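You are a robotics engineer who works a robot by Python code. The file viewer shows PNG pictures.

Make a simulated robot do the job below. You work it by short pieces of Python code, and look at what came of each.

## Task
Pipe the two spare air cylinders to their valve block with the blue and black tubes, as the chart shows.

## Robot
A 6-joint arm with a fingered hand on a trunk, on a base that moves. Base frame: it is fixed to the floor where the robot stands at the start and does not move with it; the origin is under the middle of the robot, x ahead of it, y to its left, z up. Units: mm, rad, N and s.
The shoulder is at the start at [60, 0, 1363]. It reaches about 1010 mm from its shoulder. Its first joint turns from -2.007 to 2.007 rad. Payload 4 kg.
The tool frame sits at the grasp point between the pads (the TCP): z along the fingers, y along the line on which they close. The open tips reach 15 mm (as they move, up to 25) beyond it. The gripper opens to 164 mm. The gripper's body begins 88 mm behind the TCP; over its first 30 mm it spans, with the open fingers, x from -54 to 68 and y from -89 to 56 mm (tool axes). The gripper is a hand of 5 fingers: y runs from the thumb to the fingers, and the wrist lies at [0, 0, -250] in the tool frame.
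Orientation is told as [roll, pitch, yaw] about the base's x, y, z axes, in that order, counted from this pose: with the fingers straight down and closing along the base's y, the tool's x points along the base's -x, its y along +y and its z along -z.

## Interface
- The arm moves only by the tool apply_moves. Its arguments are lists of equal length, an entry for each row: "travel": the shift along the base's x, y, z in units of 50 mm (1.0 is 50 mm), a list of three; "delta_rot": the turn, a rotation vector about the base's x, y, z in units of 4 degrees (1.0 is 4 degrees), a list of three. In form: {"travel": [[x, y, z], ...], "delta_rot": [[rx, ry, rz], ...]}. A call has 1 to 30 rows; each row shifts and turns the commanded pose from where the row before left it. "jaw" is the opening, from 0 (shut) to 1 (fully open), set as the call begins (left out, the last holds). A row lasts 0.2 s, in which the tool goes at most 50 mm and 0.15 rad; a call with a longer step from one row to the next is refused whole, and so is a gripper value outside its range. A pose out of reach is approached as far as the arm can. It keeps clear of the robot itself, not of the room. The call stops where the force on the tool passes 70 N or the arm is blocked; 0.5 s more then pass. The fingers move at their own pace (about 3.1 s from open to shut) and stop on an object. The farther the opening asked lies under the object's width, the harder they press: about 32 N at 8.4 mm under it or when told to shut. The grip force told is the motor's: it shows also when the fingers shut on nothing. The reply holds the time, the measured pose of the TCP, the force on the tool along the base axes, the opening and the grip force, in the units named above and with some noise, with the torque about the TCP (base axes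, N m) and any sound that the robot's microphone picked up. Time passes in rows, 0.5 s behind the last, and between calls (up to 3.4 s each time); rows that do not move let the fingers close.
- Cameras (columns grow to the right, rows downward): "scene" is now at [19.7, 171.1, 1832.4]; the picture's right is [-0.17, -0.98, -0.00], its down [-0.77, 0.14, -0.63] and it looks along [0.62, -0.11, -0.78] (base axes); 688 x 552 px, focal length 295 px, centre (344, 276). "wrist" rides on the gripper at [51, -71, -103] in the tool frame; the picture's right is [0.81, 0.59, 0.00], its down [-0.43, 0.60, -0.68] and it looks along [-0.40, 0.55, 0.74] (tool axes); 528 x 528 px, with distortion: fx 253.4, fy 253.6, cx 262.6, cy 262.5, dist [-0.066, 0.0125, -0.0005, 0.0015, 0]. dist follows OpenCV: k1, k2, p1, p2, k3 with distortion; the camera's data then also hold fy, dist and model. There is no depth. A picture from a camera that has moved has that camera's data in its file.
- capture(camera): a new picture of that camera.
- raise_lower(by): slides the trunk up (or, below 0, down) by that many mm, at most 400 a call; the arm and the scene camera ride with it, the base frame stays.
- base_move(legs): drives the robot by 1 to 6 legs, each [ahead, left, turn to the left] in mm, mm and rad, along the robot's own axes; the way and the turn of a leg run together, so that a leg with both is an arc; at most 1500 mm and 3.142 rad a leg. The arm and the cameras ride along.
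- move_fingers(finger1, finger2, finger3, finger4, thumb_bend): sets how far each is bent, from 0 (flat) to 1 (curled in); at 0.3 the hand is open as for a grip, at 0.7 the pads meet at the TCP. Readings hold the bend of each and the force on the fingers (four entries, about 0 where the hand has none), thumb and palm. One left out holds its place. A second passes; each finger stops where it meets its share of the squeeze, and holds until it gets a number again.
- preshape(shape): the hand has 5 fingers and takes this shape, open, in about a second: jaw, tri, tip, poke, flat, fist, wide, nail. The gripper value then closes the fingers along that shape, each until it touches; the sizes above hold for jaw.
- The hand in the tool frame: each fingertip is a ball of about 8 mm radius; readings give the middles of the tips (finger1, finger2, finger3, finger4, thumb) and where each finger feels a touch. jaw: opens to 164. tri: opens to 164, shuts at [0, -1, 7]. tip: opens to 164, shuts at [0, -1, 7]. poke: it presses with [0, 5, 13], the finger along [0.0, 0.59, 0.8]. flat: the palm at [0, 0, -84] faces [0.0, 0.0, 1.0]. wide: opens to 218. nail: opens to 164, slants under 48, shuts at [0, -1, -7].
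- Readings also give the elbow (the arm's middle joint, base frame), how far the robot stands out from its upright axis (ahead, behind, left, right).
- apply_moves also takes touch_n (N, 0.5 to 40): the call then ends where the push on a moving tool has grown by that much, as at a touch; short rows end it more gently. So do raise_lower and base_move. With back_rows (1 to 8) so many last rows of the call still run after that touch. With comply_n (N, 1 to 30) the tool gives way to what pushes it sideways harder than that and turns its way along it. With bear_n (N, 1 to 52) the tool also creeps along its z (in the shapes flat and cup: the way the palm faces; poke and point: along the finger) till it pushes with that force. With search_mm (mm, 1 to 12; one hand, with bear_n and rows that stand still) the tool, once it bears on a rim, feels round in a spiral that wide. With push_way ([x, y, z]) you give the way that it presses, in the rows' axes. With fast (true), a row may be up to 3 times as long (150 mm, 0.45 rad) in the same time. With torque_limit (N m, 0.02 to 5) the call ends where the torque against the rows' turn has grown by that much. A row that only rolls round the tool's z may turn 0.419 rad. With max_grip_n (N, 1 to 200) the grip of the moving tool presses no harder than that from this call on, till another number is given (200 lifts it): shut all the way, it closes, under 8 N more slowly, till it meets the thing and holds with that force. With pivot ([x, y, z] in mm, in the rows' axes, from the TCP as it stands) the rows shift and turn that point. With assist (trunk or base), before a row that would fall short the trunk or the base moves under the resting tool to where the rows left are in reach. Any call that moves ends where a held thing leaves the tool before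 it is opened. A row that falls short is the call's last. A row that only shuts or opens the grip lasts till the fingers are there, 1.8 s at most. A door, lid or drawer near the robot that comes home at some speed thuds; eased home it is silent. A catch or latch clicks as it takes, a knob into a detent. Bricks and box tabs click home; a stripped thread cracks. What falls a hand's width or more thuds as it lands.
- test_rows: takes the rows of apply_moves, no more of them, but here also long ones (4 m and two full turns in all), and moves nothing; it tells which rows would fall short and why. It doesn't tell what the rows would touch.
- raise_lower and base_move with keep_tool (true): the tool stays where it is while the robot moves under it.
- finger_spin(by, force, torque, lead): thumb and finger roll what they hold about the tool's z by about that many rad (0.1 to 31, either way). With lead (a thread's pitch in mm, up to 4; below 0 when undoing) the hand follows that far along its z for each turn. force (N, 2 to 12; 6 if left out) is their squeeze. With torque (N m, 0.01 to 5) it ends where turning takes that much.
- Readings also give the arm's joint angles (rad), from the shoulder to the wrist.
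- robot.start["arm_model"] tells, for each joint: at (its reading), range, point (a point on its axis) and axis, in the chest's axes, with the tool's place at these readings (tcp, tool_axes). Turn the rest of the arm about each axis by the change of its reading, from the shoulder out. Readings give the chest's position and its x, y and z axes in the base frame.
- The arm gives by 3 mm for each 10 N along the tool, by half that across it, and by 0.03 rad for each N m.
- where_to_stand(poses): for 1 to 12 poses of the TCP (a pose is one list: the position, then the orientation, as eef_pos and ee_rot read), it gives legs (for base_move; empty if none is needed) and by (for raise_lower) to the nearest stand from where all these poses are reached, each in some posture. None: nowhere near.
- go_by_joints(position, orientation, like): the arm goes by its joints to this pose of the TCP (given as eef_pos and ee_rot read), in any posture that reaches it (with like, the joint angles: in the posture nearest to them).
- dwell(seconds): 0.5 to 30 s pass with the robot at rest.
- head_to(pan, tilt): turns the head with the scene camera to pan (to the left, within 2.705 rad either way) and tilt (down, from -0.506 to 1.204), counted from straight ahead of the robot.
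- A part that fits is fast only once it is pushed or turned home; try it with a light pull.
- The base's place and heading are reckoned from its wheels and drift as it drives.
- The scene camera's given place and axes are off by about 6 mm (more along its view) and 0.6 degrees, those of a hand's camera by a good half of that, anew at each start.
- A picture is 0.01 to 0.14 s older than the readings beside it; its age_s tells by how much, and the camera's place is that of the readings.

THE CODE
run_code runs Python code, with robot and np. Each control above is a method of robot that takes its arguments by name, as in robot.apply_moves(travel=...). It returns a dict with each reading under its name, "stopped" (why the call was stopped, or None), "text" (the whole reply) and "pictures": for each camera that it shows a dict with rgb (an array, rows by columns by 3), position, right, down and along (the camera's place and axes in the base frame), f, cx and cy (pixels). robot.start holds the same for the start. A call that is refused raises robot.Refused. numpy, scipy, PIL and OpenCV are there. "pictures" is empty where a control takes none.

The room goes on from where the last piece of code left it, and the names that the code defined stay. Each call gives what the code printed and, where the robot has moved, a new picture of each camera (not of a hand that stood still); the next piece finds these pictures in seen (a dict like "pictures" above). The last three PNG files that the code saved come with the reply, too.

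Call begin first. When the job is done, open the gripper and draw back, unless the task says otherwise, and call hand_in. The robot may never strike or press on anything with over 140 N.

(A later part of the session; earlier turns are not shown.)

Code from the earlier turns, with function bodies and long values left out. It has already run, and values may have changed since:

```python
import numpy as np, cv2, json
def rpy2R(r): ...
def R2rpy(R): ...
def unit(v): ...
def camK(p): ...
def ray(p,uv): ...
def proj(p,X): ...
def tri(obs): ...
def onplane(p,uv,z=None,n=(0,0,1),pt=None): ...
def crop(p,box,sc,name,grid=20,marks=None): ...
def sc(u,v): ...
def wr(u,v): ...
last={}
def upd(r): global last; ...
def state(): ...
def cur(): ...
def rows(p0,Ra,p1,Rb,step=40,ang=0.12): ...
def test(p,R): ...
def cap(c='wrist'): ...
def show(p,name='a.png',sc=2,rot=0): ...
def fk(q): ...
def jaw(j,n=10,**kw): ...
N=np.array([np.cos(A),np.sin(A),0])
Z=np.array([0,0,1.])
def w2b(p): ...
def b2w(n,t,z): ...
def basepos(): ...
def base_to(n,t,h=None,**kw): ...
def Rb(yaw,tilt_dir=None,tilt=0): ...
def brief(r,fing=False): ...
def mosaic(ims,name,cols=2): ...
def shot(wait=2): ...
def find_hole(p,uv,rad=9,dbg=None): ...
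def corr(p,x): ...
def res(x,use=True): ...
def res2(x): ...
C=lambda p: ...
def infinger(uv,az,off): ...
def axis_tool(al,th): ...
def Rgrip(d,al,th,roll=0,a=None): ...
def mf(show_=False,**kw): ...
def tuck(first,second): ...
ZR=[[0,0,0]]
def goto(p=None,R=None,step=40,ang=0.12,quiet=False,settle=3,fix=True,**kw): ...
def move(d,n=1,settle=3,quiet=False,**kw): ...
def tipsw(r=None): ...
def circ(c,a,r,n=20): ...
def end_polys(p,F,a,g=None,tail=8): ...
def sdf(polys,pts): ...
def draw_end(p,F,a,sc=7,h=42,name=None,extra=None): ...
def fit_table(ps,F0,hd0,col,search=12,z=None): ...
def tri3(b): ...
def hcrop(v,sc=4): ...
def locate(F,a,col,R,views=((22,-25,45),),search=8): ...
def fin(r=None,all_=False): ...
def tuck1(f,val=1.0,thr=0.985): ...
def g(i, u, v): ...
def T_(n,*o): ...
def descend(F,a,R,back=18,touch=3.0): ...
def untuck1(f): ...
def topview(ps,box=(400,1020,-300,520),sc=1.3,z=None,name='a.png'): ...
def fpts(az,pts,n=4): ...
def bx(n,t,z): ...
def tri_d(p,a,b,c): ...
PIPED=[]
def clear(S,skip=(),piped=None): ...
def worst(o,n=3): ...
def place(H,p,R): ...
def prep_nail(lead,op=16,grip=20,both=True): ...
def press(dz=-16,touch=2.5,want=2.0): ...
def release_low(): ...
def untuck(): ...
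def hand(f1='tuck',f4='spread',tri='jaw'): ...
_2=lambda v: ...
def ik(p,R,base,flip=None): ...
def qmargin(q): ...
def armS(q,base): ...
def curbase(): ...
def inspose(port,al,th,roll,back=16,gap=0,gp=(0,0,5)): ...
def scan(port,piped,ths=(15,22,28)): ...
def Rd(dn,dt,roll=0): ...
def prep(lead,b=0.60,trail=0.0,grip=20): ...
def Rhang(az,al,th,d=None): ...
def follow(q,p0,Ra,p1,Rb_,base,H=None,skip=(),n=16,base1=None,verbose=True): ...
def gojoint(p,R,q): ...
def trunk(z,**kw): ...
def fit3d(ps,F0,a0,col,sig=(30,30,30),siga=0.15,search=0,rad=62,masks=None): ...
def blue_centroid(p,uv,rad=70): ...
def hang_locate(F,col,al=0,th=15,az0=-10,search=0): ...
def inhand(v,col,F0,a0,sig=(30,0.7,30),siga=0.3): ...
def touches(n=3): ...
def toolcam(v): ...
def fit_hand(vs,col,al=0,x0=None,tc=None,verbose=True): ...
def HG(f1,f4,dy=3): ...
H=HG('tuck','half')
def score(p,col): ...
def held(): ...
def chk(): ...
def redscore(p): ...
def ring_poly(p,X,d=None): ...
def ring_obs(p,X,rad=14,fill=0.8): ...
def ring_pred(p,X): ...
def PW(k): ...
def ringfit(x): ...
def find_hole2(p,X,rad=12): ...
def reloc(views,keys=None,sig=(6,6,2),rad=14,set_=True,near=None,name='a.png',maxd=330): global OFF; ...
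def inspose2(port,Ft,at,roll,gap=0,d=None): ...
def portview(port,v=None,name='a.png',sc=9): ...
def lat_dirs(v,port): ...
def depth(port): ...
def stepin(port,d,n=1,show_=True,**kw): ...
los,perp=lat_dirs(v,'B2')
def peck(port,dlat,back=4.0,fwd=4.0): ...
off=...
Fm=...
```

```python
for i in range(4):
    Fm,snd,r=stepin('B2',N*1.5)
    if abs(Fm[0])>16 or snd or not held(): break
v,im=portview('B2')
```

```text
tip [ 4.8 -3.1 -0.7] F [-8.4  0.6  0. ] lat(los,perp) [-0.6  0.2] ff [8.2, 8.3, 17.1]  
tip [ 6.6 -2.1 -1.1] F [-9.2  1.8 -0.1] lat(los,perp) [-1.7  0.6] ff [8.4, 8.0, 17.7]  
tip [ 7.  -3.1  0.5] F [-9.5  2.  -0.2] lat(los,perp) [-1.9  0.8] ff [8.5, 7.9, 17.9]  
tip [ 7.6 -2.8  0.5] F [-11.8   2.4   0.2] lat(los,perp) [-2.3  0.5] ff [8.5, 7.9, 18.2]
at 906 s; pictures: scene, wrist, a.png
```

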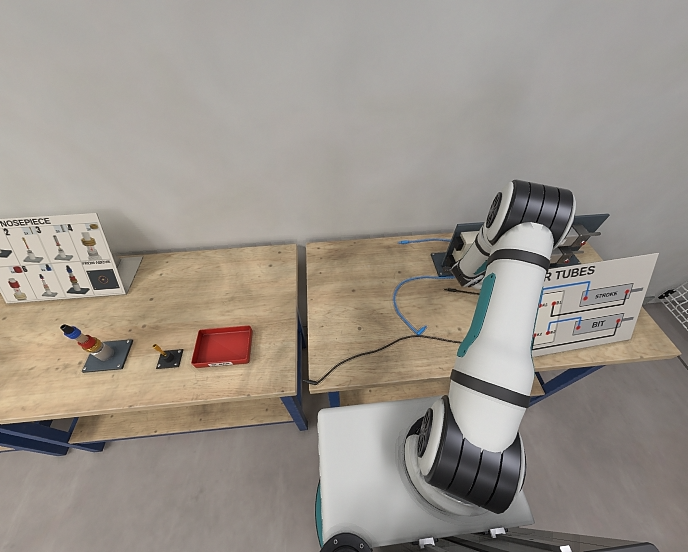

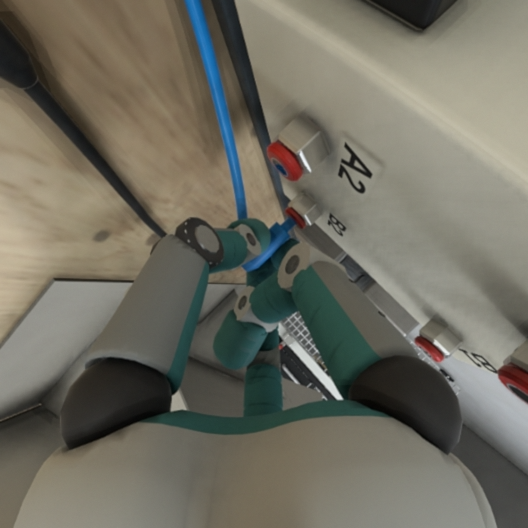

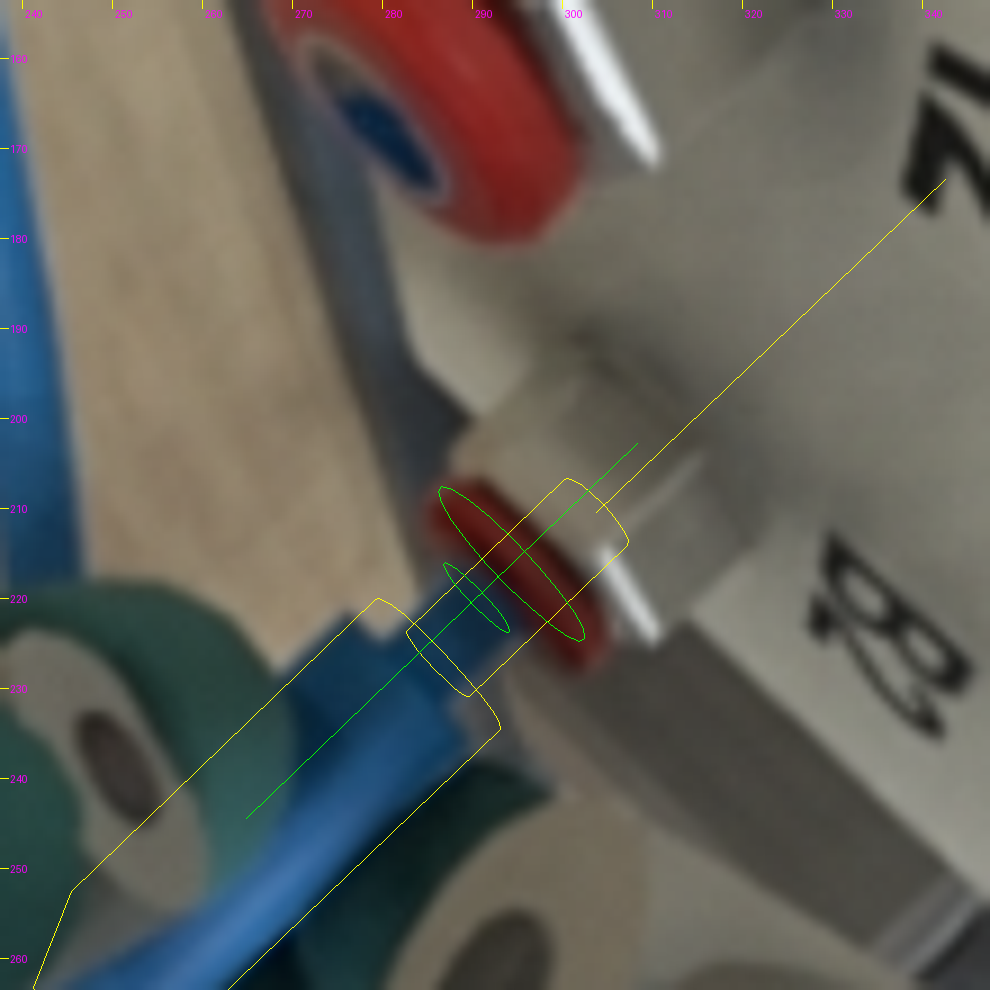

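```python
for i in range(4):
    lat=b2w(0,Fm[1],Fm[2]);d=np.clip(lat*0.3,-0.6,0.6)
    Fm,snd,r=stepin('B2',N*1.3+d)
    if abs(Fm[0])>19 or snd or not held(): break
print(r['text'])
v,im=portview('B2')
```

```text
tip [ 7.5 -1.7  0.7] F [-13.    2.1  -0.5] lat(los,perp) [-1.8  1. ] ff [8.1, 7.8, 18.7]  
tip [ 9.8 -0.3 -0.1] F [-12.5   0.8   0.2] lat(los,perp) [-0.9 -0. ] ff [8.4, 7.8, 17.0]  
tip [9.9 0.1 0.7] F [-13.6   1.2  -0.4] lat(los,perp) [-1.1  0.7] ff [8.2, 7.8, 17.3]  
tip [12.3 -0.8 -1.2] F [-15.1   1.3   0.5] lat(los,perp) [-1.4 -0.1] ff [8.5, 7.7, 17.2]  
clock: 910.1
eef_pos: [737.9, -101.8, 927.7]
ee_rot: [0.816, 0.317, -2.712]
contact_force: [-15.3, -0.5, 1.1]
mean force: [-15.13, -0.37, 0.46]
wrist_torque: [0.01, 0.05, -0.11]
opening: 42.0
finger_force: 16.1
shape: fingers
bend: [1.0, 0.66, 0.64, 0.45, 0.69]
finger forces: [0.0, 8.5, 7.7, 0.0, 17.2, 0.1]
fingertips: [[-20.0, 5.8, -47.4], [3.4, 14.4, 9.4], [-11.8, 14.3, 9.6], [-56.6, -19.0, 7.3], [0.3, -6.5, 4.7]]
touch: [-, [4.3, 8.6, 10.0], [-10.2, 8.8, 8.0], -, [-1.4, -1.7, 7.3]]
joint angles: [0.464, 0.962, 0.0, 1.778, 0.801, -0.538, 0.045]
elbow: [431.6, 106.6, 1448.7]
joints allow a turn about the tool's z of: [2.967, -2.967]
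trunk travel left (down, up): [-806.0, 184.0]
robot x, y, heading: [76.5, 209.6, 0.116]
stands out: [643.0, 335.0, 308.0, 416.0]
chest position: [78.7, 207.9, 1276.7]
chest axes: [[0.9934, 0.115, 0.0], [-0.115, 0.9934, 0.0001], [0.0, -0.0001, 1.0]]
head pan, tilt: [-0.101, 0.901]
at 911 s; pictures: scene, wrist, a.png
```

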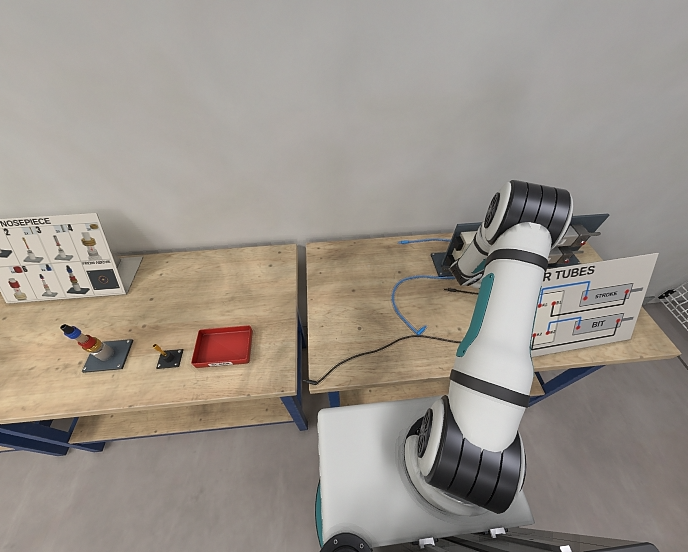

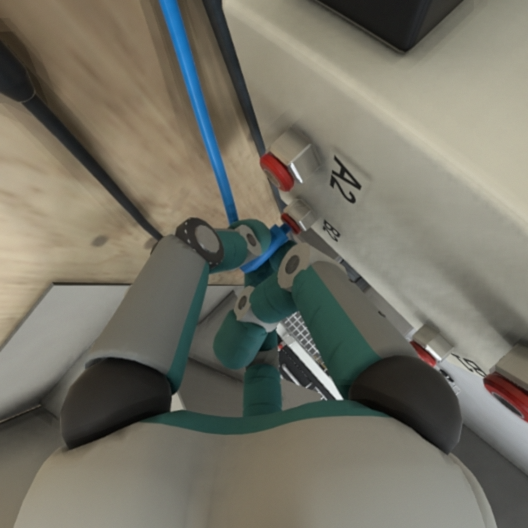

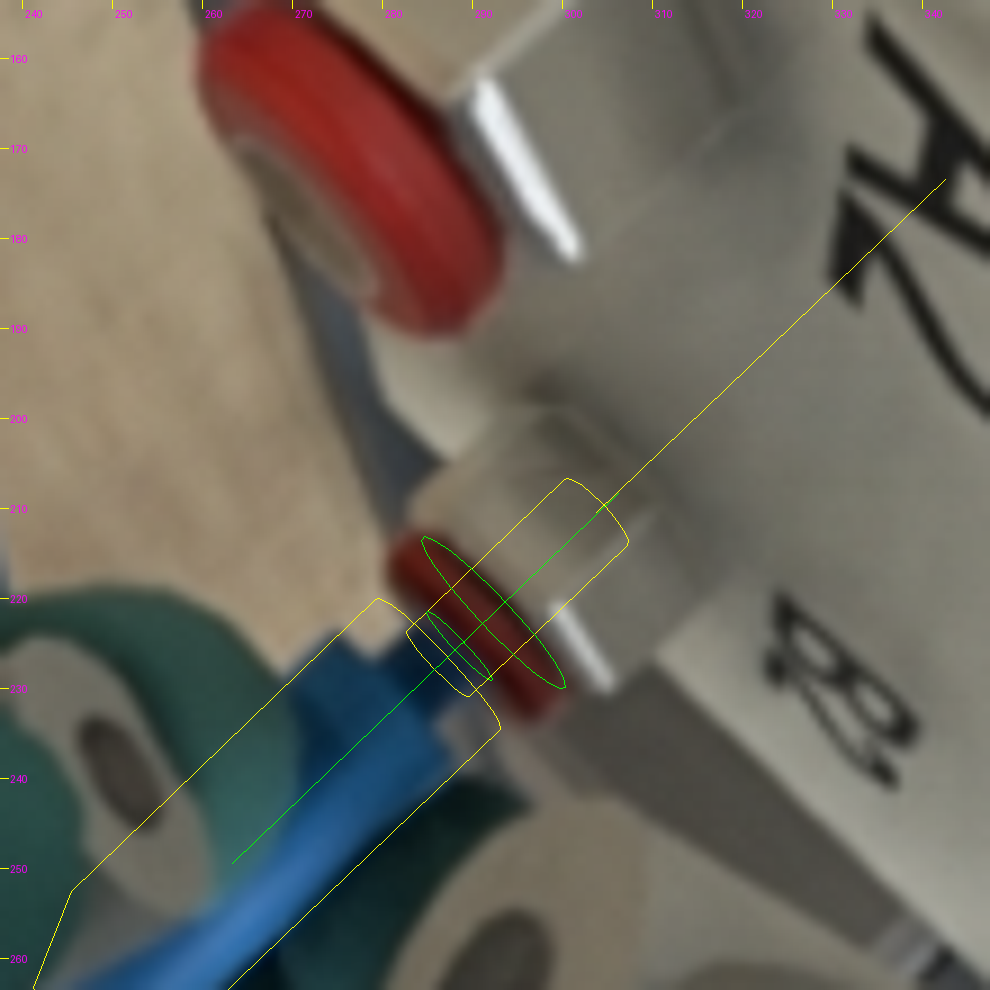

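```python
p,R=cur()
for g in (0,4,8): print(g,worst(clear(place(H,p+N*g,R),skip=('B2',)),4))
for i in range(3):
    lat=b2w(0,Fm[1],Fm[2]);d=np.clip(lat*0.3,-0.6,0.6)
    Fm,snd,r=stepin('B2',N*1.3+d)
    if abs(Fm[0])>21 or snd or not held(): break
fin(all_=True)
v,im=portview('B2')
```

```text
0 [('block', 18.4), ('A2', 21.8), ('B1', 25.2), ('A1', 25.5)]
4 [('block', 14.4), ('A2', 19.1), ('A1', 21.9), ('B1', 22.6)]
8 [('block', 10.4), ('A2', 15.4), ('A1', 18.0), ('B1', 20.4)]
tip [13.2  0.3 -1.2] F [-14.8   0.5  -0. ] lat(los,perp) [-0.4  0.2] ff [8.4, 7.8, 16.7]  
tip [17.1  0.8  0.3] F [-12.4   0.9   0.6] lat(los,perp) [-1.  -0.3] ff [8.4, 7.7, 16.8] ['heard: snap'] 
t 912.8 bend [1.0, 0.66, 0.64, 0.45, 0.69] ff [0.0, 8.4, 7.7, 0.1, 16.8, 0.1] tips [[-20.0, 5.8, -47.4], [3.5, 13.9, 8.4], [-11.9, 13.7, 10.3], [-56.6, -19.0, 7.3], [0.3, -6.5, 4.7]] ['touch: [-, [2.4, 8.9, 9.6], [-10.6, 8.6, 7.6], -, [-1.6, -1.4, 7.2]]'] F [-12.4   0.9   0.6]
at 913 s; pictures: scene, wrist, a.png
```

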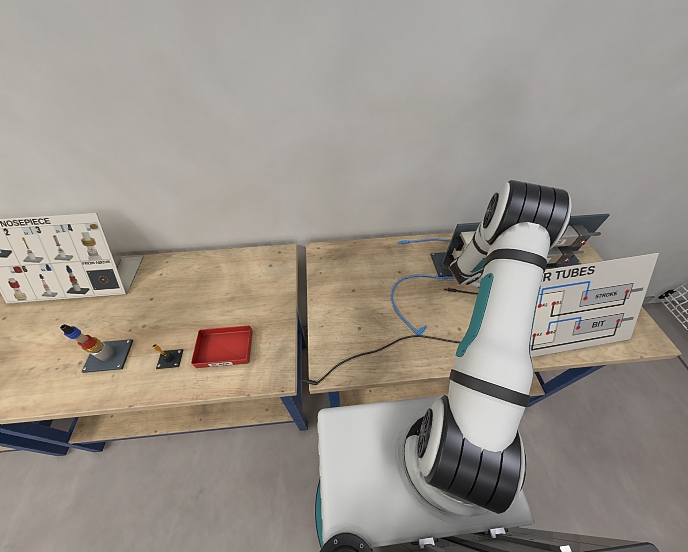

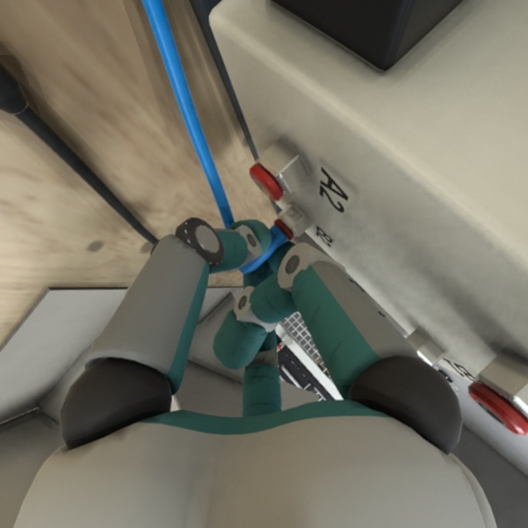

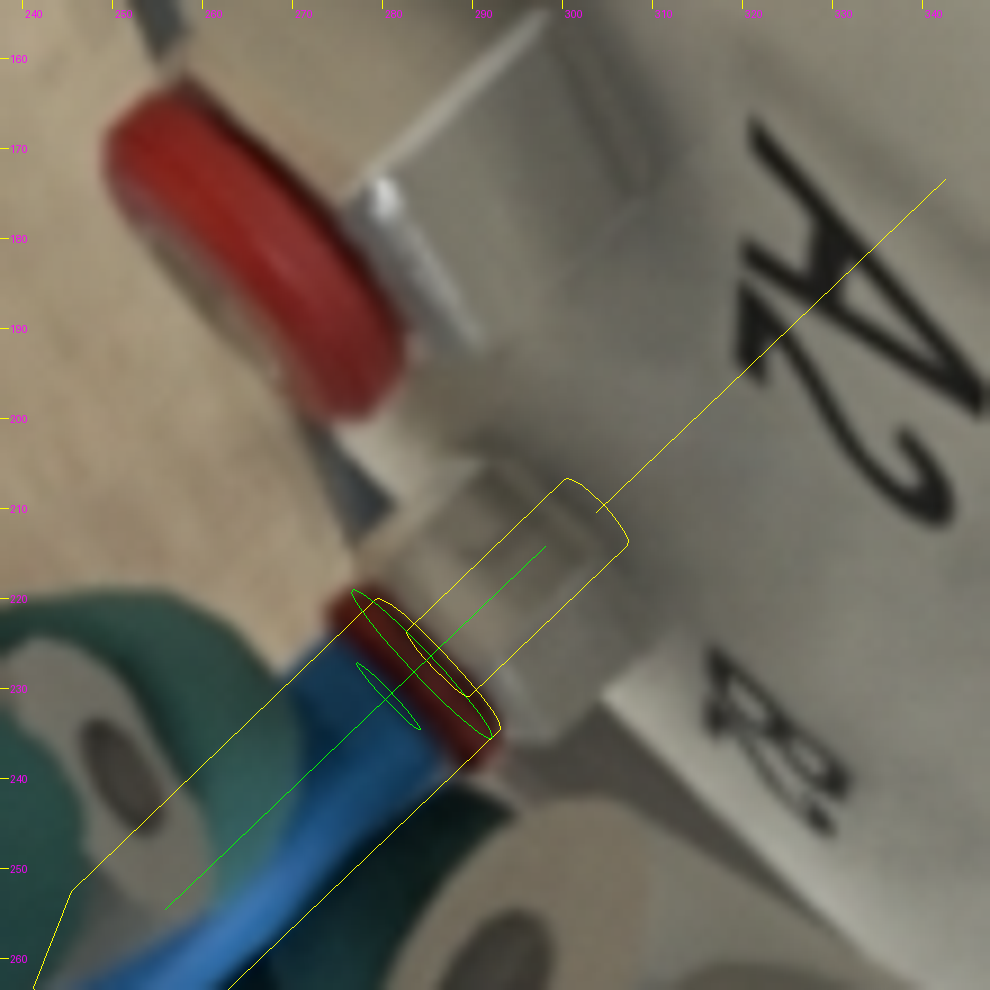

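```python
for i in range(8):
    Fm,snd,r=stepin('B2',-N*1.5)
    if Fm[0]>4 or snd: break
fin(all_=True)
v,im=portview('B2')
```

```text
tip [16.9  0.9  0.4] F [-9.8  0.8  0.6] lat(los,perp) [-1.  -0.3] ff [8.5, 7.6, 16.4]  
tip [16.7  0.7  0.5] F [-7.4  1.3  0.3] lat(los,perp) [-1.3  0.1] ff [8.3, 7.5, 17.2]  
tip [15.3  0.5  0.1] F [-3.4  1.7 -0.9] lat(los,perp) [-1.4  1.3] ff [8.1, 7.2, 16.9]  
tip [13.8  0.8  0.7] F [0.2 0.4 1.1] lat(los,perp) [-0.7 -0.9] ff [8.7, 7.3, 15.0]  
tip [13.3  0.8  0.9] F [4.3 0.1 0.5] lat(los,perp) [-0.2 -0.5] ff [8.2, 7.2, 14.9]  
t 918.8 bend [1.0, 0.65, 0.64, 0.45, 0.69] ff [0.0, 8.2, 7.2, 0.0, 14.9, 0.0] tips [[-20.0, 5.8, -47.4], [5.0, 13.7, 8.7], [-10.8, 14.0, 9.6], [-56.6, -19.0, 7.3], [0.3, -6.5, 4.7]] ['touch: [-, [3.7, 9.6, 10.7], [-9.7, 8.9, 7.0], -, [-0.7, -1.7, 7.7]]'] F [4.3 0.1 0.5]
at 919 s; pictures: scene, wrist, a.png
```

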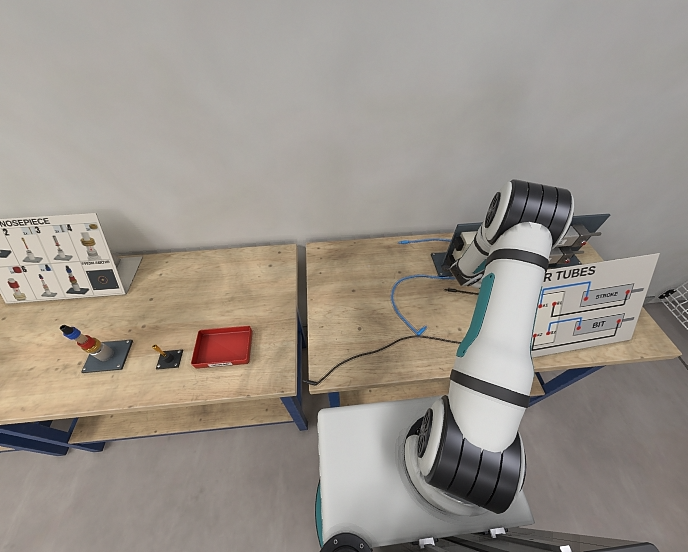

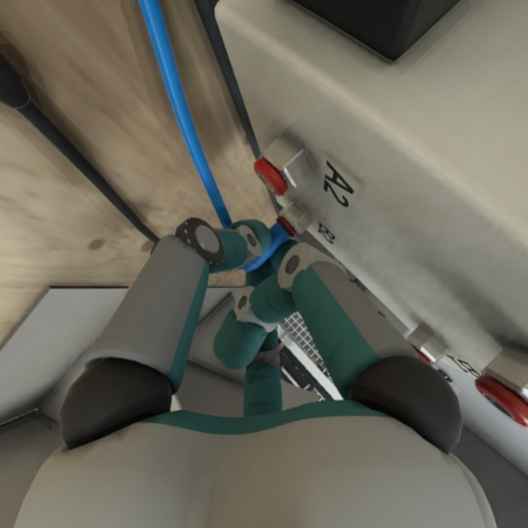

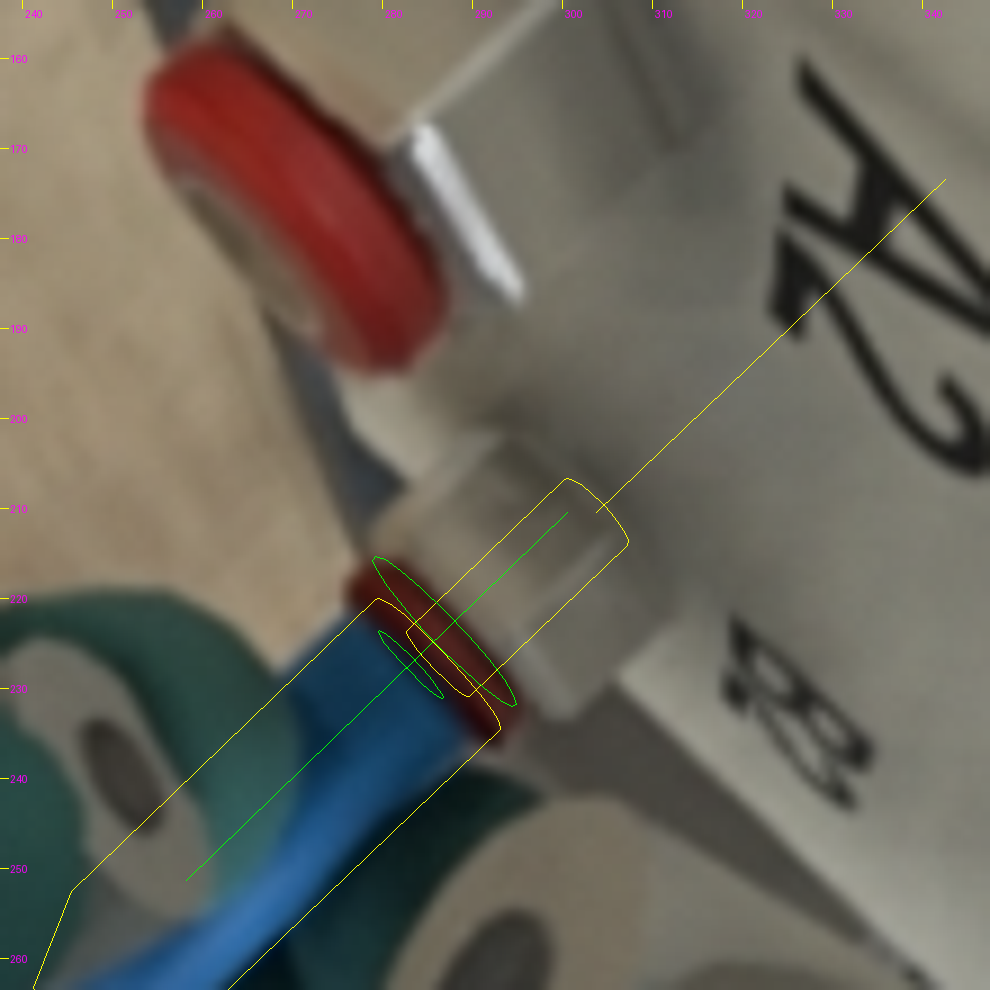

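```python
Fm,snd,r=stepin('B2',N*1.5)
mf(finger2=0.58,finger3=0.58,thumb_bend=0.58);fin(all_=True)
mf(finger2=0.58,finger3=0.58,thumb_bend=0.58);fin(all_=True)
PIPED.append('B2')
p,R=cur()
print(w2b(R[:,2]))
d=-R[:,2]*30-N*8
print(worst(clear(place(hand('tuck','half','jawo'),p+d,R),skip=('B2',)),4))
move(d,4,touch_n=4)
v=C(shot(1));show(v,'a.png')
```

```text
tip [13.6  0.6  0.8] F [2.  0.1 0.1] lat(los,perp) [-0.2 -0. ] ff [8.4, 7.3, 15.3]  
t 921.7 bend [1.0, 0.59, 0.58, 0.45, 0.57] ff [0.0, 0.0, 0.0, 0.0, 0.0, 0.0] tips [[-20.0, 5.8, -47.4], [16.7, 24.4, 7.8], [-19.6, 26.0, 9.1], [-56.6, -19.0, 7.3], [-0.3, -34.0, 5.8]] [] F [ 0.8 -0.4  0.6] 
t 922.6 bend [1.0, 0.57, 0.57, 0.45, 0.57] ff [0.0, 0.0, 0.1, 0.1, 0.0, 0.0] tips [[-20.0, 5.8, -47.4], [20.5, 27.9, 6.9], [-21.2, 28.6, 5.6], [-56.6, -19.0, 7.3], [-0.1, -34.5, 7.2]] [] F [ 0.2 -0.1  0.4] 
[ 0.44 -0.62 -0.65]
[('block', 31.5), ('A2', 31.9), ('A1', 31.9), ('B1', 33.5)]
pos(b) [ 703.8 -165.3  948.2] F(b) [-0.1  0.1  0.1] T [-0.02 -0.02  0.01] stop None q [ 0.45  0.88  0.    1.9   0.77 -0.57  0.1 ]
at 925 s; pictures: scene, wrist, a.png
```

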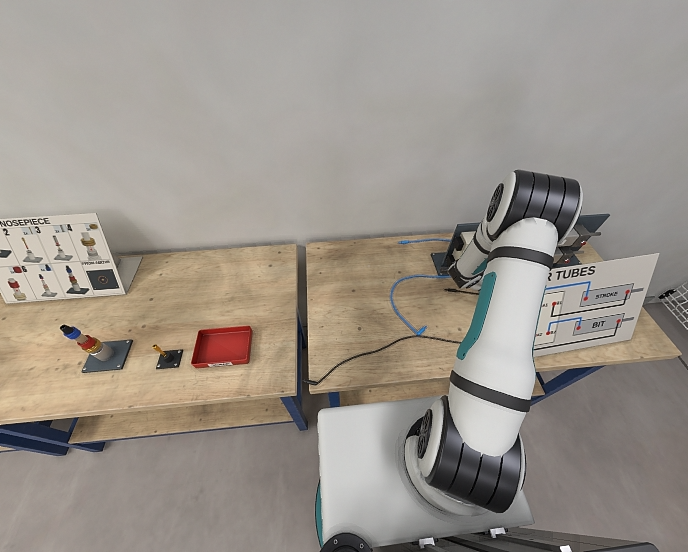

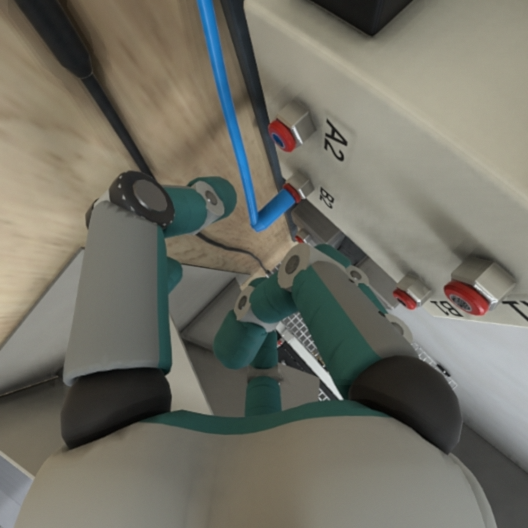

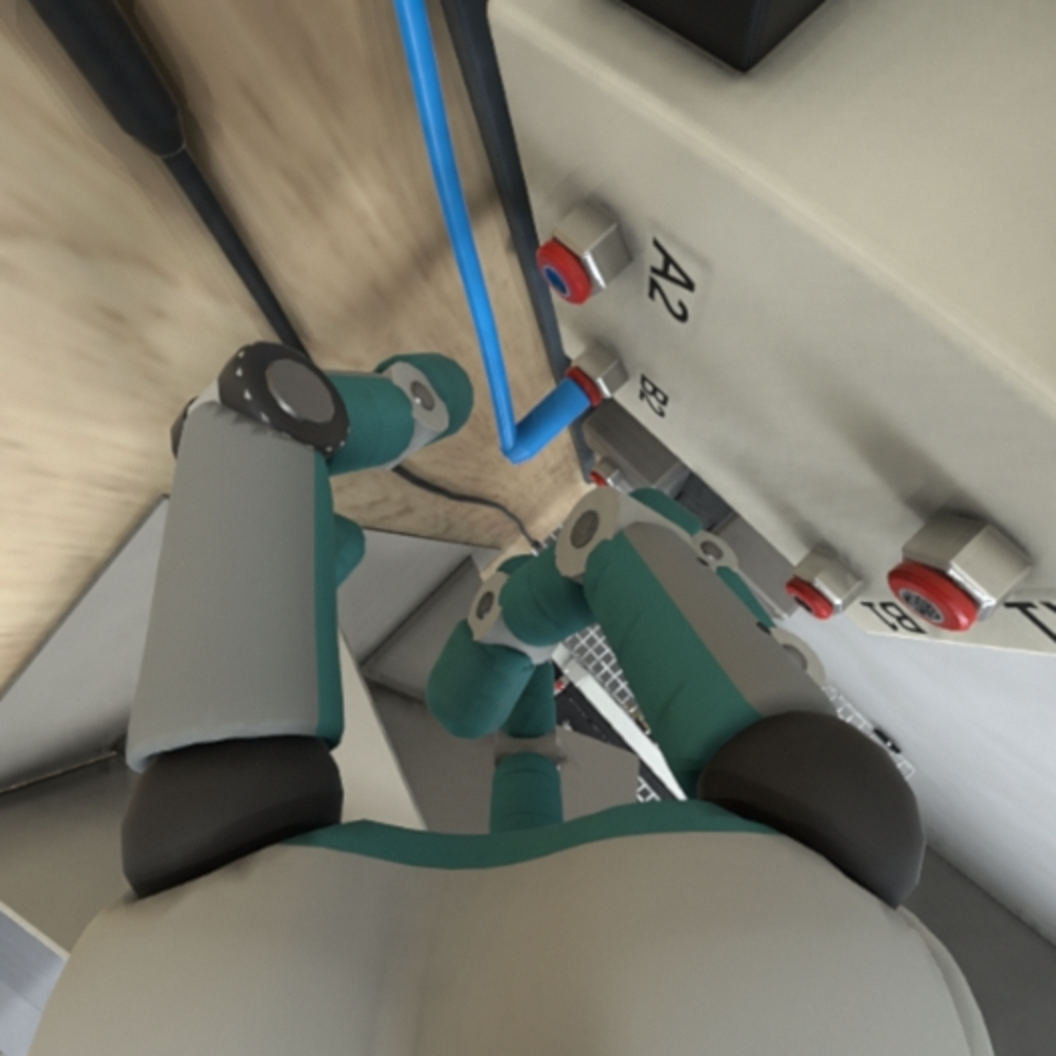

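```python
p,R=cur();q=np.array(last['joint angles'])
p1=p-R[:,2]*70-N*15
q1,m,c=follow(q,p,R,p1,R,curbase(),H)
goto(p1,R,quiet=True)
R2=Rd(0,-1,0); 
for dn,dt in ((1,0),(0,-1),(0,1),(-1,0)):
    print(dn,dt);follow(q1,p1,R,b2w(600,60,1050),Rd(dn,dt,0),curbase(),H)
```

```text
q [ 0.4   0.69  0.    2.13  0.79 -0.61  0.12] margin 0.44 jump 0.02 [('B2', 9.8), ('A1', 33.0), ('A2', 35.1)]
1 0
  q [0.31 0.4  0.   2.05 0.   0.69 1.26] margin -0.21 jump 3.1 [('A1', 68.1), ('chart2', 69.7), ('block', 81.8)]
0 -1
  q [0.31 0.4  0.   2.05 0.   0.69 2.84] margin -0.18 jump 3.16 [('A1', 68.1), ('chart2', 69.7), ('block', 81.8)]
0 1
  q [ 0.31  0.4   0.    2.05  0.    0.69 -0.31] margin -0.18 jump 3.08 [('A1', 68.1), ('chart2', 69.7), ('block', 81.8)]
-1 0
  q [ 0.31  0.4   0.    2.05 -3.14 -0.69  1.26] margin -0.28 jump 0.53 [('A1', 68.1), ('chart2', 69.7), ('block', 81.8)]
at 927 s; pictures: scene, wrist
```

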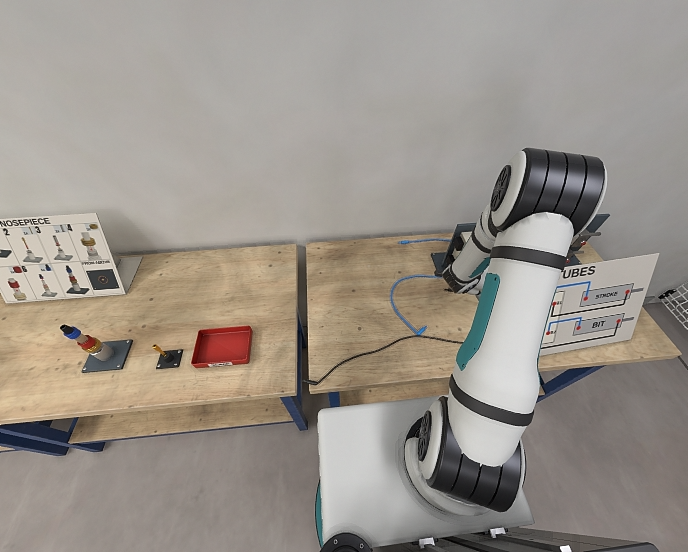

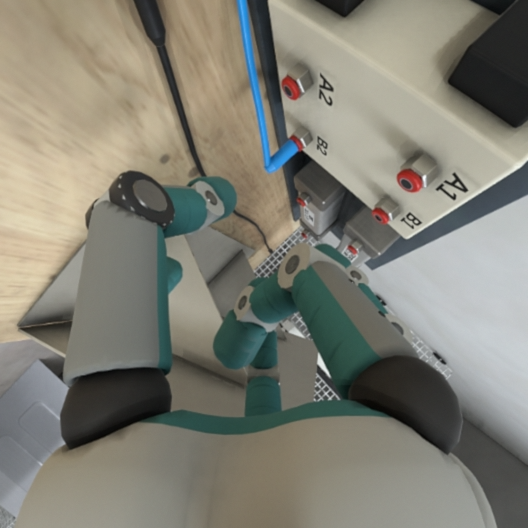

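```python
p,R=cur();q=np.array(last['joint angles'])
p1=b2w(640,20,1040)
q1,m,c=follow(q,p,R,p1,R,curbase(),H)
goto(p1,R,quiet=True)
p2=b2w(580,110,1020)
for d in ((-0.6,-0.8),(0.6,0.8),(-1,0),(1,0)):
    print(d,[x.round(2) for x in ik(p2,Rd(*d,0),curbase())])
```

```text
q [ 0.06  0.49  0.    2.32  1.19 -0.7   0.02] margin 0.25 jump 0.03 [('A1', 68.0), ('chart2', 69.2), ('block', 81.8)]
(-0.6, -0.8) [array([ 0.21,  0.4 ,  0.  ,  2.16,  0.  ,  0.58, -2.71]), array([ 0.21,  0.4 ,  0.  ,  2.16, -3.14, -0.58,  0.43])]
(0.6, 0.8) [array([0.21, 0.4 , 0.  , 2.16, 0.  , 0.58, 0.43]), array([ 0.21,  0.4 ,  0.  ,  2.16, -3.14, -0.58, -2.71])]
(-1, 0) [array([ 0.21,  0.4 ,  0.  ,  2.16,  0.  ,  0.58, -1.78]), array([ 0.21,  0.4 ,  0.  ,  2.16, -3.14, -0.58,  1.36])]
(1, 0) [array([0.21, 0.4 , 0.  , 2.16, 0.  , 0.58, 1.36]), array([ 0.21,  0.4 ,  0.  ,  2.16, -3.14, -0.58, -1.78])]
at 930 s; pictures: scene, wrist
```

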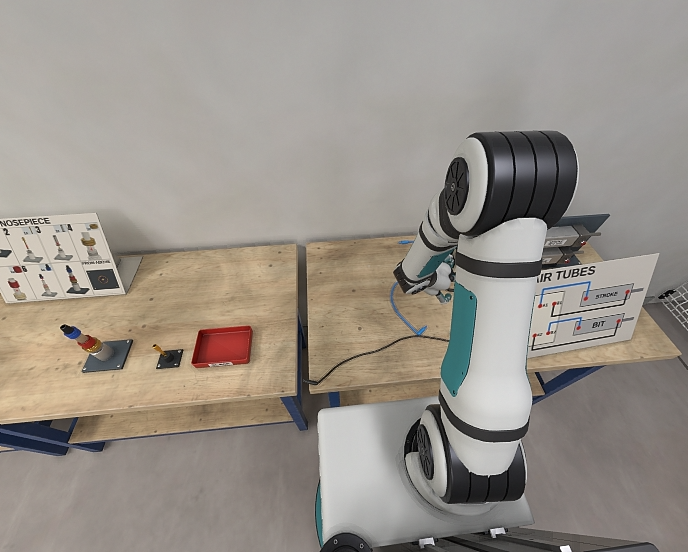

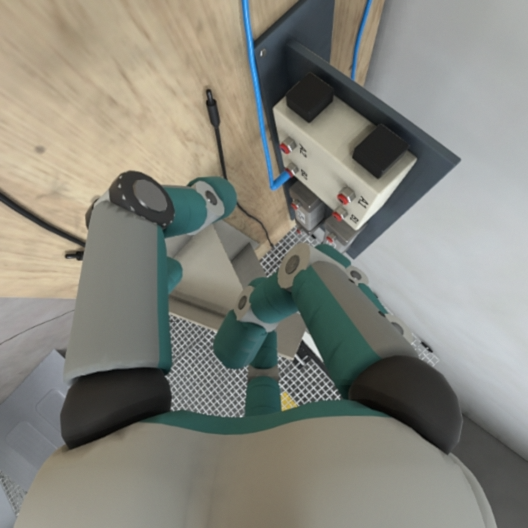

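```python
R=Rd(0.6,0.8,0);p2=b2w(580,110,1040)
gojoint(p2,R,ik(p2,R,curbase())[0])
untuck();upd(robot.preshape(shape='nail'));jaw(16/164,14,max_grip_n=5);fin(all_=True)
goto(b2w(560,130,950),R,quiet=True);v1=C(shot(1))
goto(b2w(590,150,920),R,quiet=True);v2=C(shot(1))
topview([v1,v2],box=(450,750,-50,300),sc=2.2)
```

```text
pos(b) [ 580.5  110.6 1040.8] F(b) [-0. -0. -0.] T [ 0.02 -0.04  0.01] stop None q [ 0.21  0.35  0.    2.16 -0.    0.63  0.44]
t 943.9 bend [0.0, 0.72, 0.72, 0.0, 0.6] ff [0.0, 0.0, 0.0, 0.1, 0.1, 0.0] tips [[112.4, -36.8, -11.0], [8.9, 13.3, -7.1], [-8.6, 12.9, -6.8], [-112.4, -35.9, -10.9], [-0.1, -15.5, -7.0]] [] F [ 0.1 -0.  -0.1]
at 947 s; pictures: scene, wrist, a.png
```

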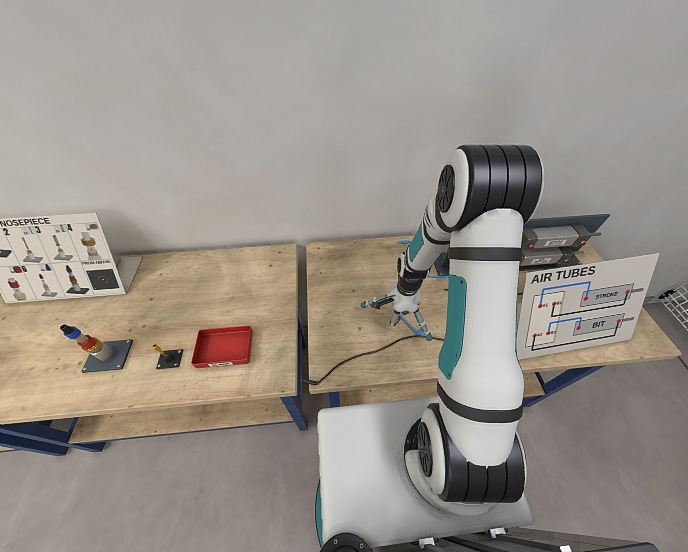

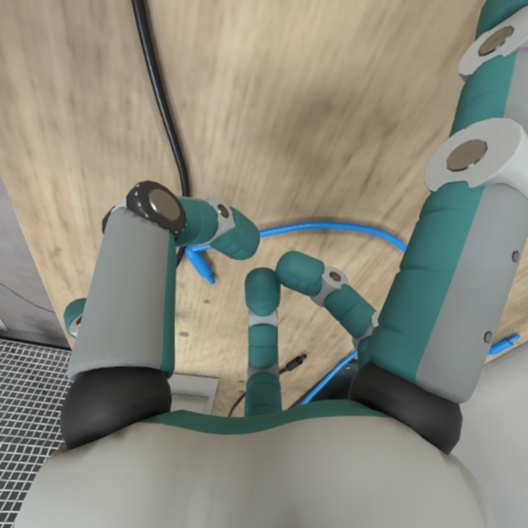

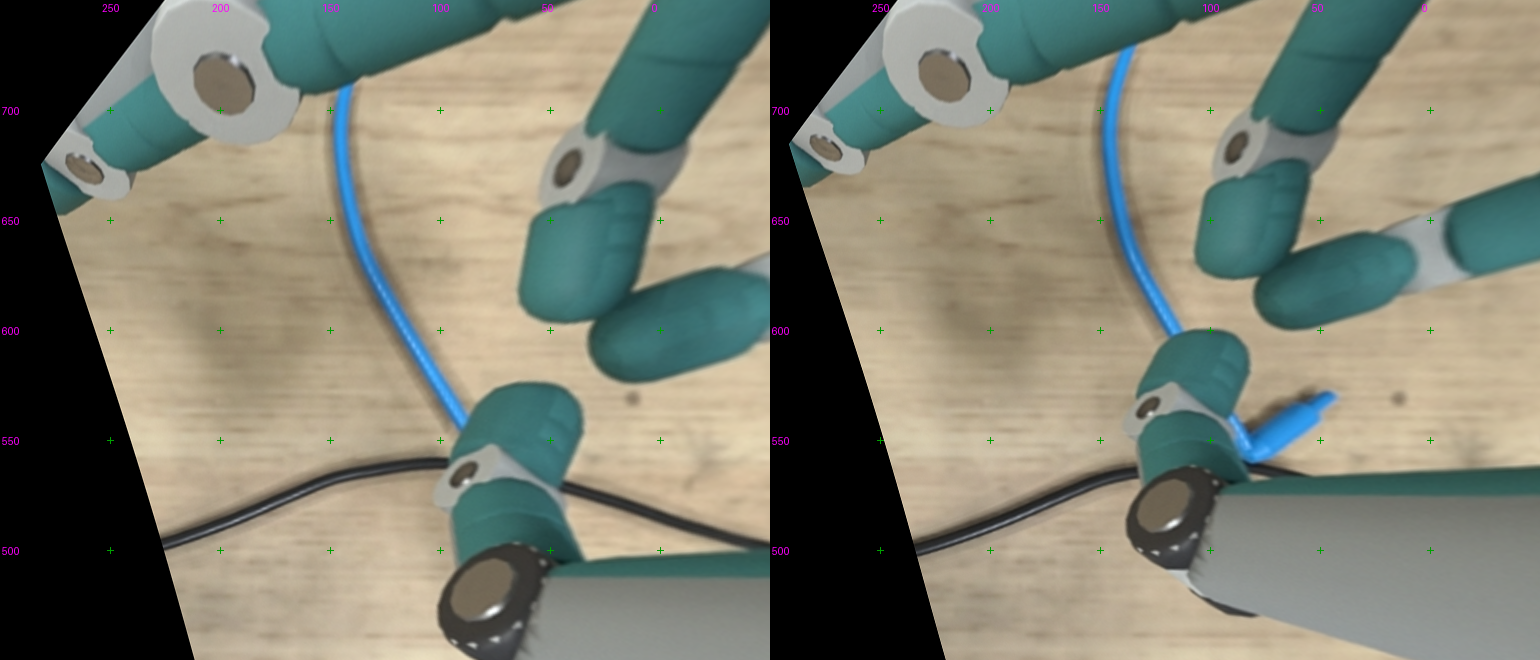

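```python
def cordpinch(n,t,dn,dt,roll=0,lift=40):
    R=Rd(dn,dt,roll)
    off=R@np.array([0,-1.0,0])
    goto(b2w(n,t,880)-off,R,quiet=True)
    goto(b2w(n,t,862)-off,R,quiet=True)
    v=C(shot(1))
    r=move(-Z*16,8,settle=0,touch_n=2.5,quiet=True);print('touch at',w2b(r['eef_pos']),r['stopped'])
    jaw(0,10,max_grip_n=5);fin()
    move(Z*lift,int(lift/8),quiet=True)
    v2=C(shot(1))
    return v,v2
va,vb=cordpinch(586,107,0.85,0.53)
mosaic([crop(va,(130,130,400,400),2.8,None),crop(vb,(130,130,400,400),2.8,None)],'a.png',2)
```

```text
touch at [587.21 106.97 849.8 ] stopped in row 8: the force on the tool changed by as much as was asked; the commanded pose now lies on the row's line, as far along as the tool got
t 955.7 bend [0.12, 0.74, 0.73, 0.13, 0.64] ff [3.5, 0.0, 0.1, 3.4, 0.2, 0.0] tips [[5.7, 7.6, -6.1], [-5.8, 7.1, -5.6], [0.6, -9.2, -5.2]] ['touch: [[104.1, -33.4, 3.0], -, -, [-103.1, -34.8, 3.3], -]'] F [-0.3  0.2  4.4]
at 958 s; pictures: scene, wrist, a.png
```

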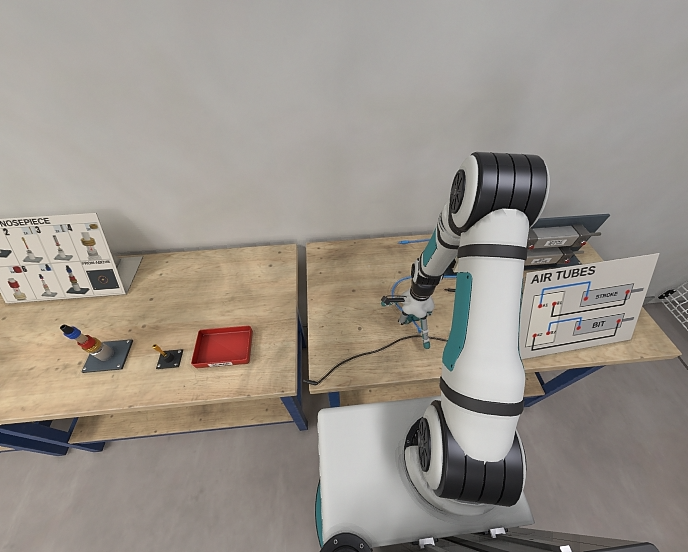

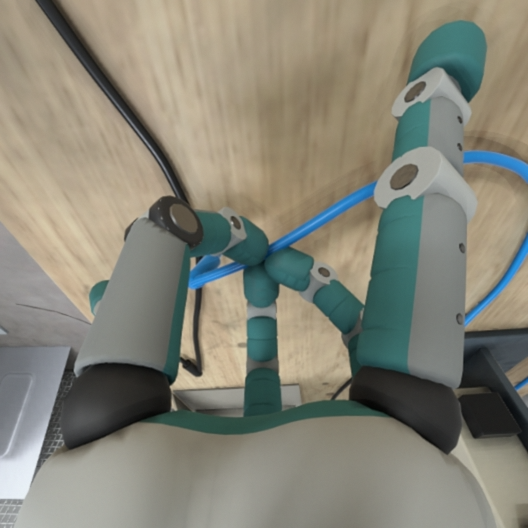

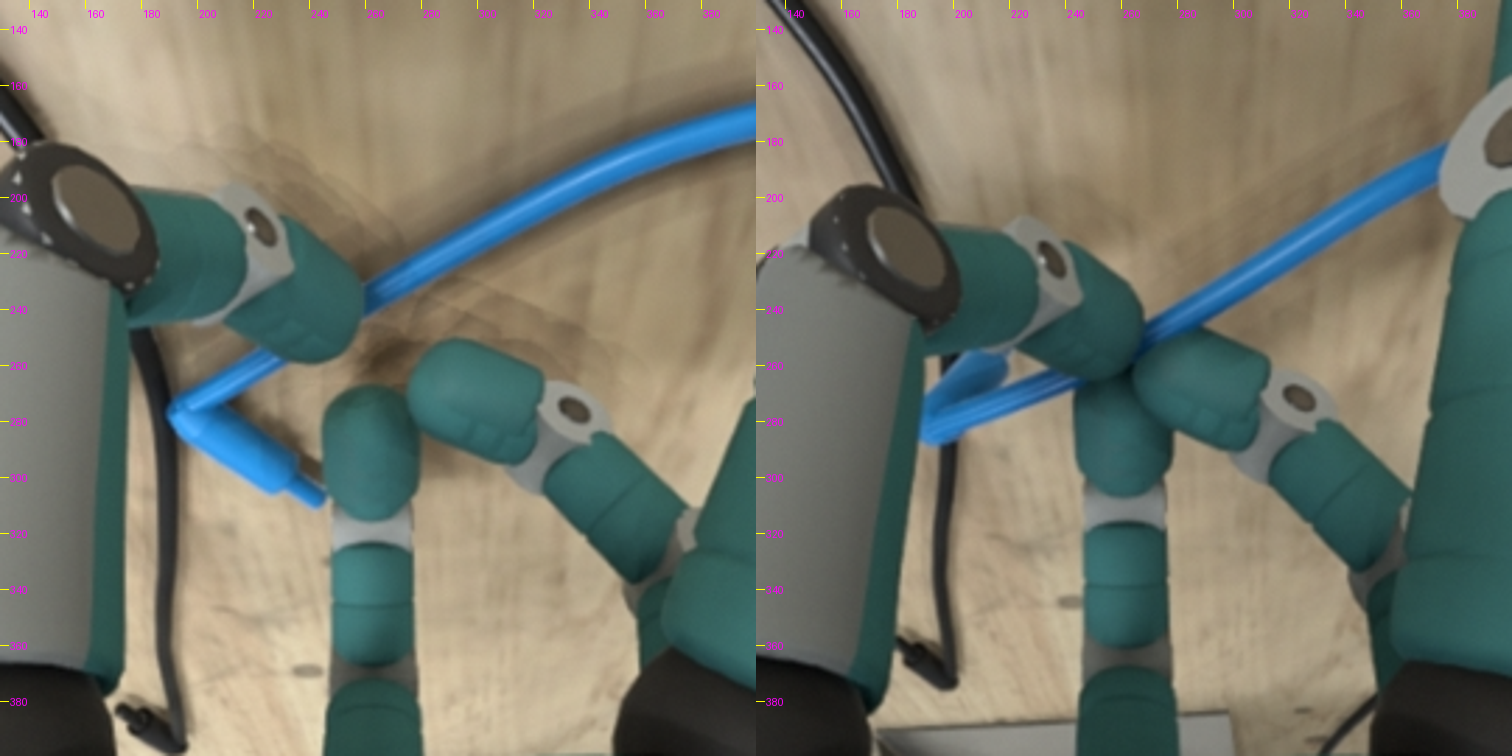

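```python
goto(b2w(587,107,925),Rd(1,0,0),quiet=True,step=15,ang=0.06)
base_to(-65,185)
goto(b2w(420,90,925),Rd(1,0,0),quiet=True,step=15)
goto(b2w(420,90,866),Rd(1,0,0),step=10)
va=C(shot(2))
jaw(40/164,8);va2=C(shot(2))
move(Z*60,4,quiet=True);vb=C(shot(2))
mosaic([crop(x,(100,100,430,430),1.6,None) for x in (va,va2,vb)],'a.png',3)
```

```text
base (array([-61.12, 185.98]), 0.114) None tcp [424.72  95.01 924.6 ]
pos(b) [419.7  89.8 865.4] F(b) [ 0.4  0.  -0.2] T [ 0.02 -0.    0.02] stop None q [0.23 0.8  0.   2.06 0.   0.27 1.35]
at 980 s; pictures: scene, wrist, a.png
```

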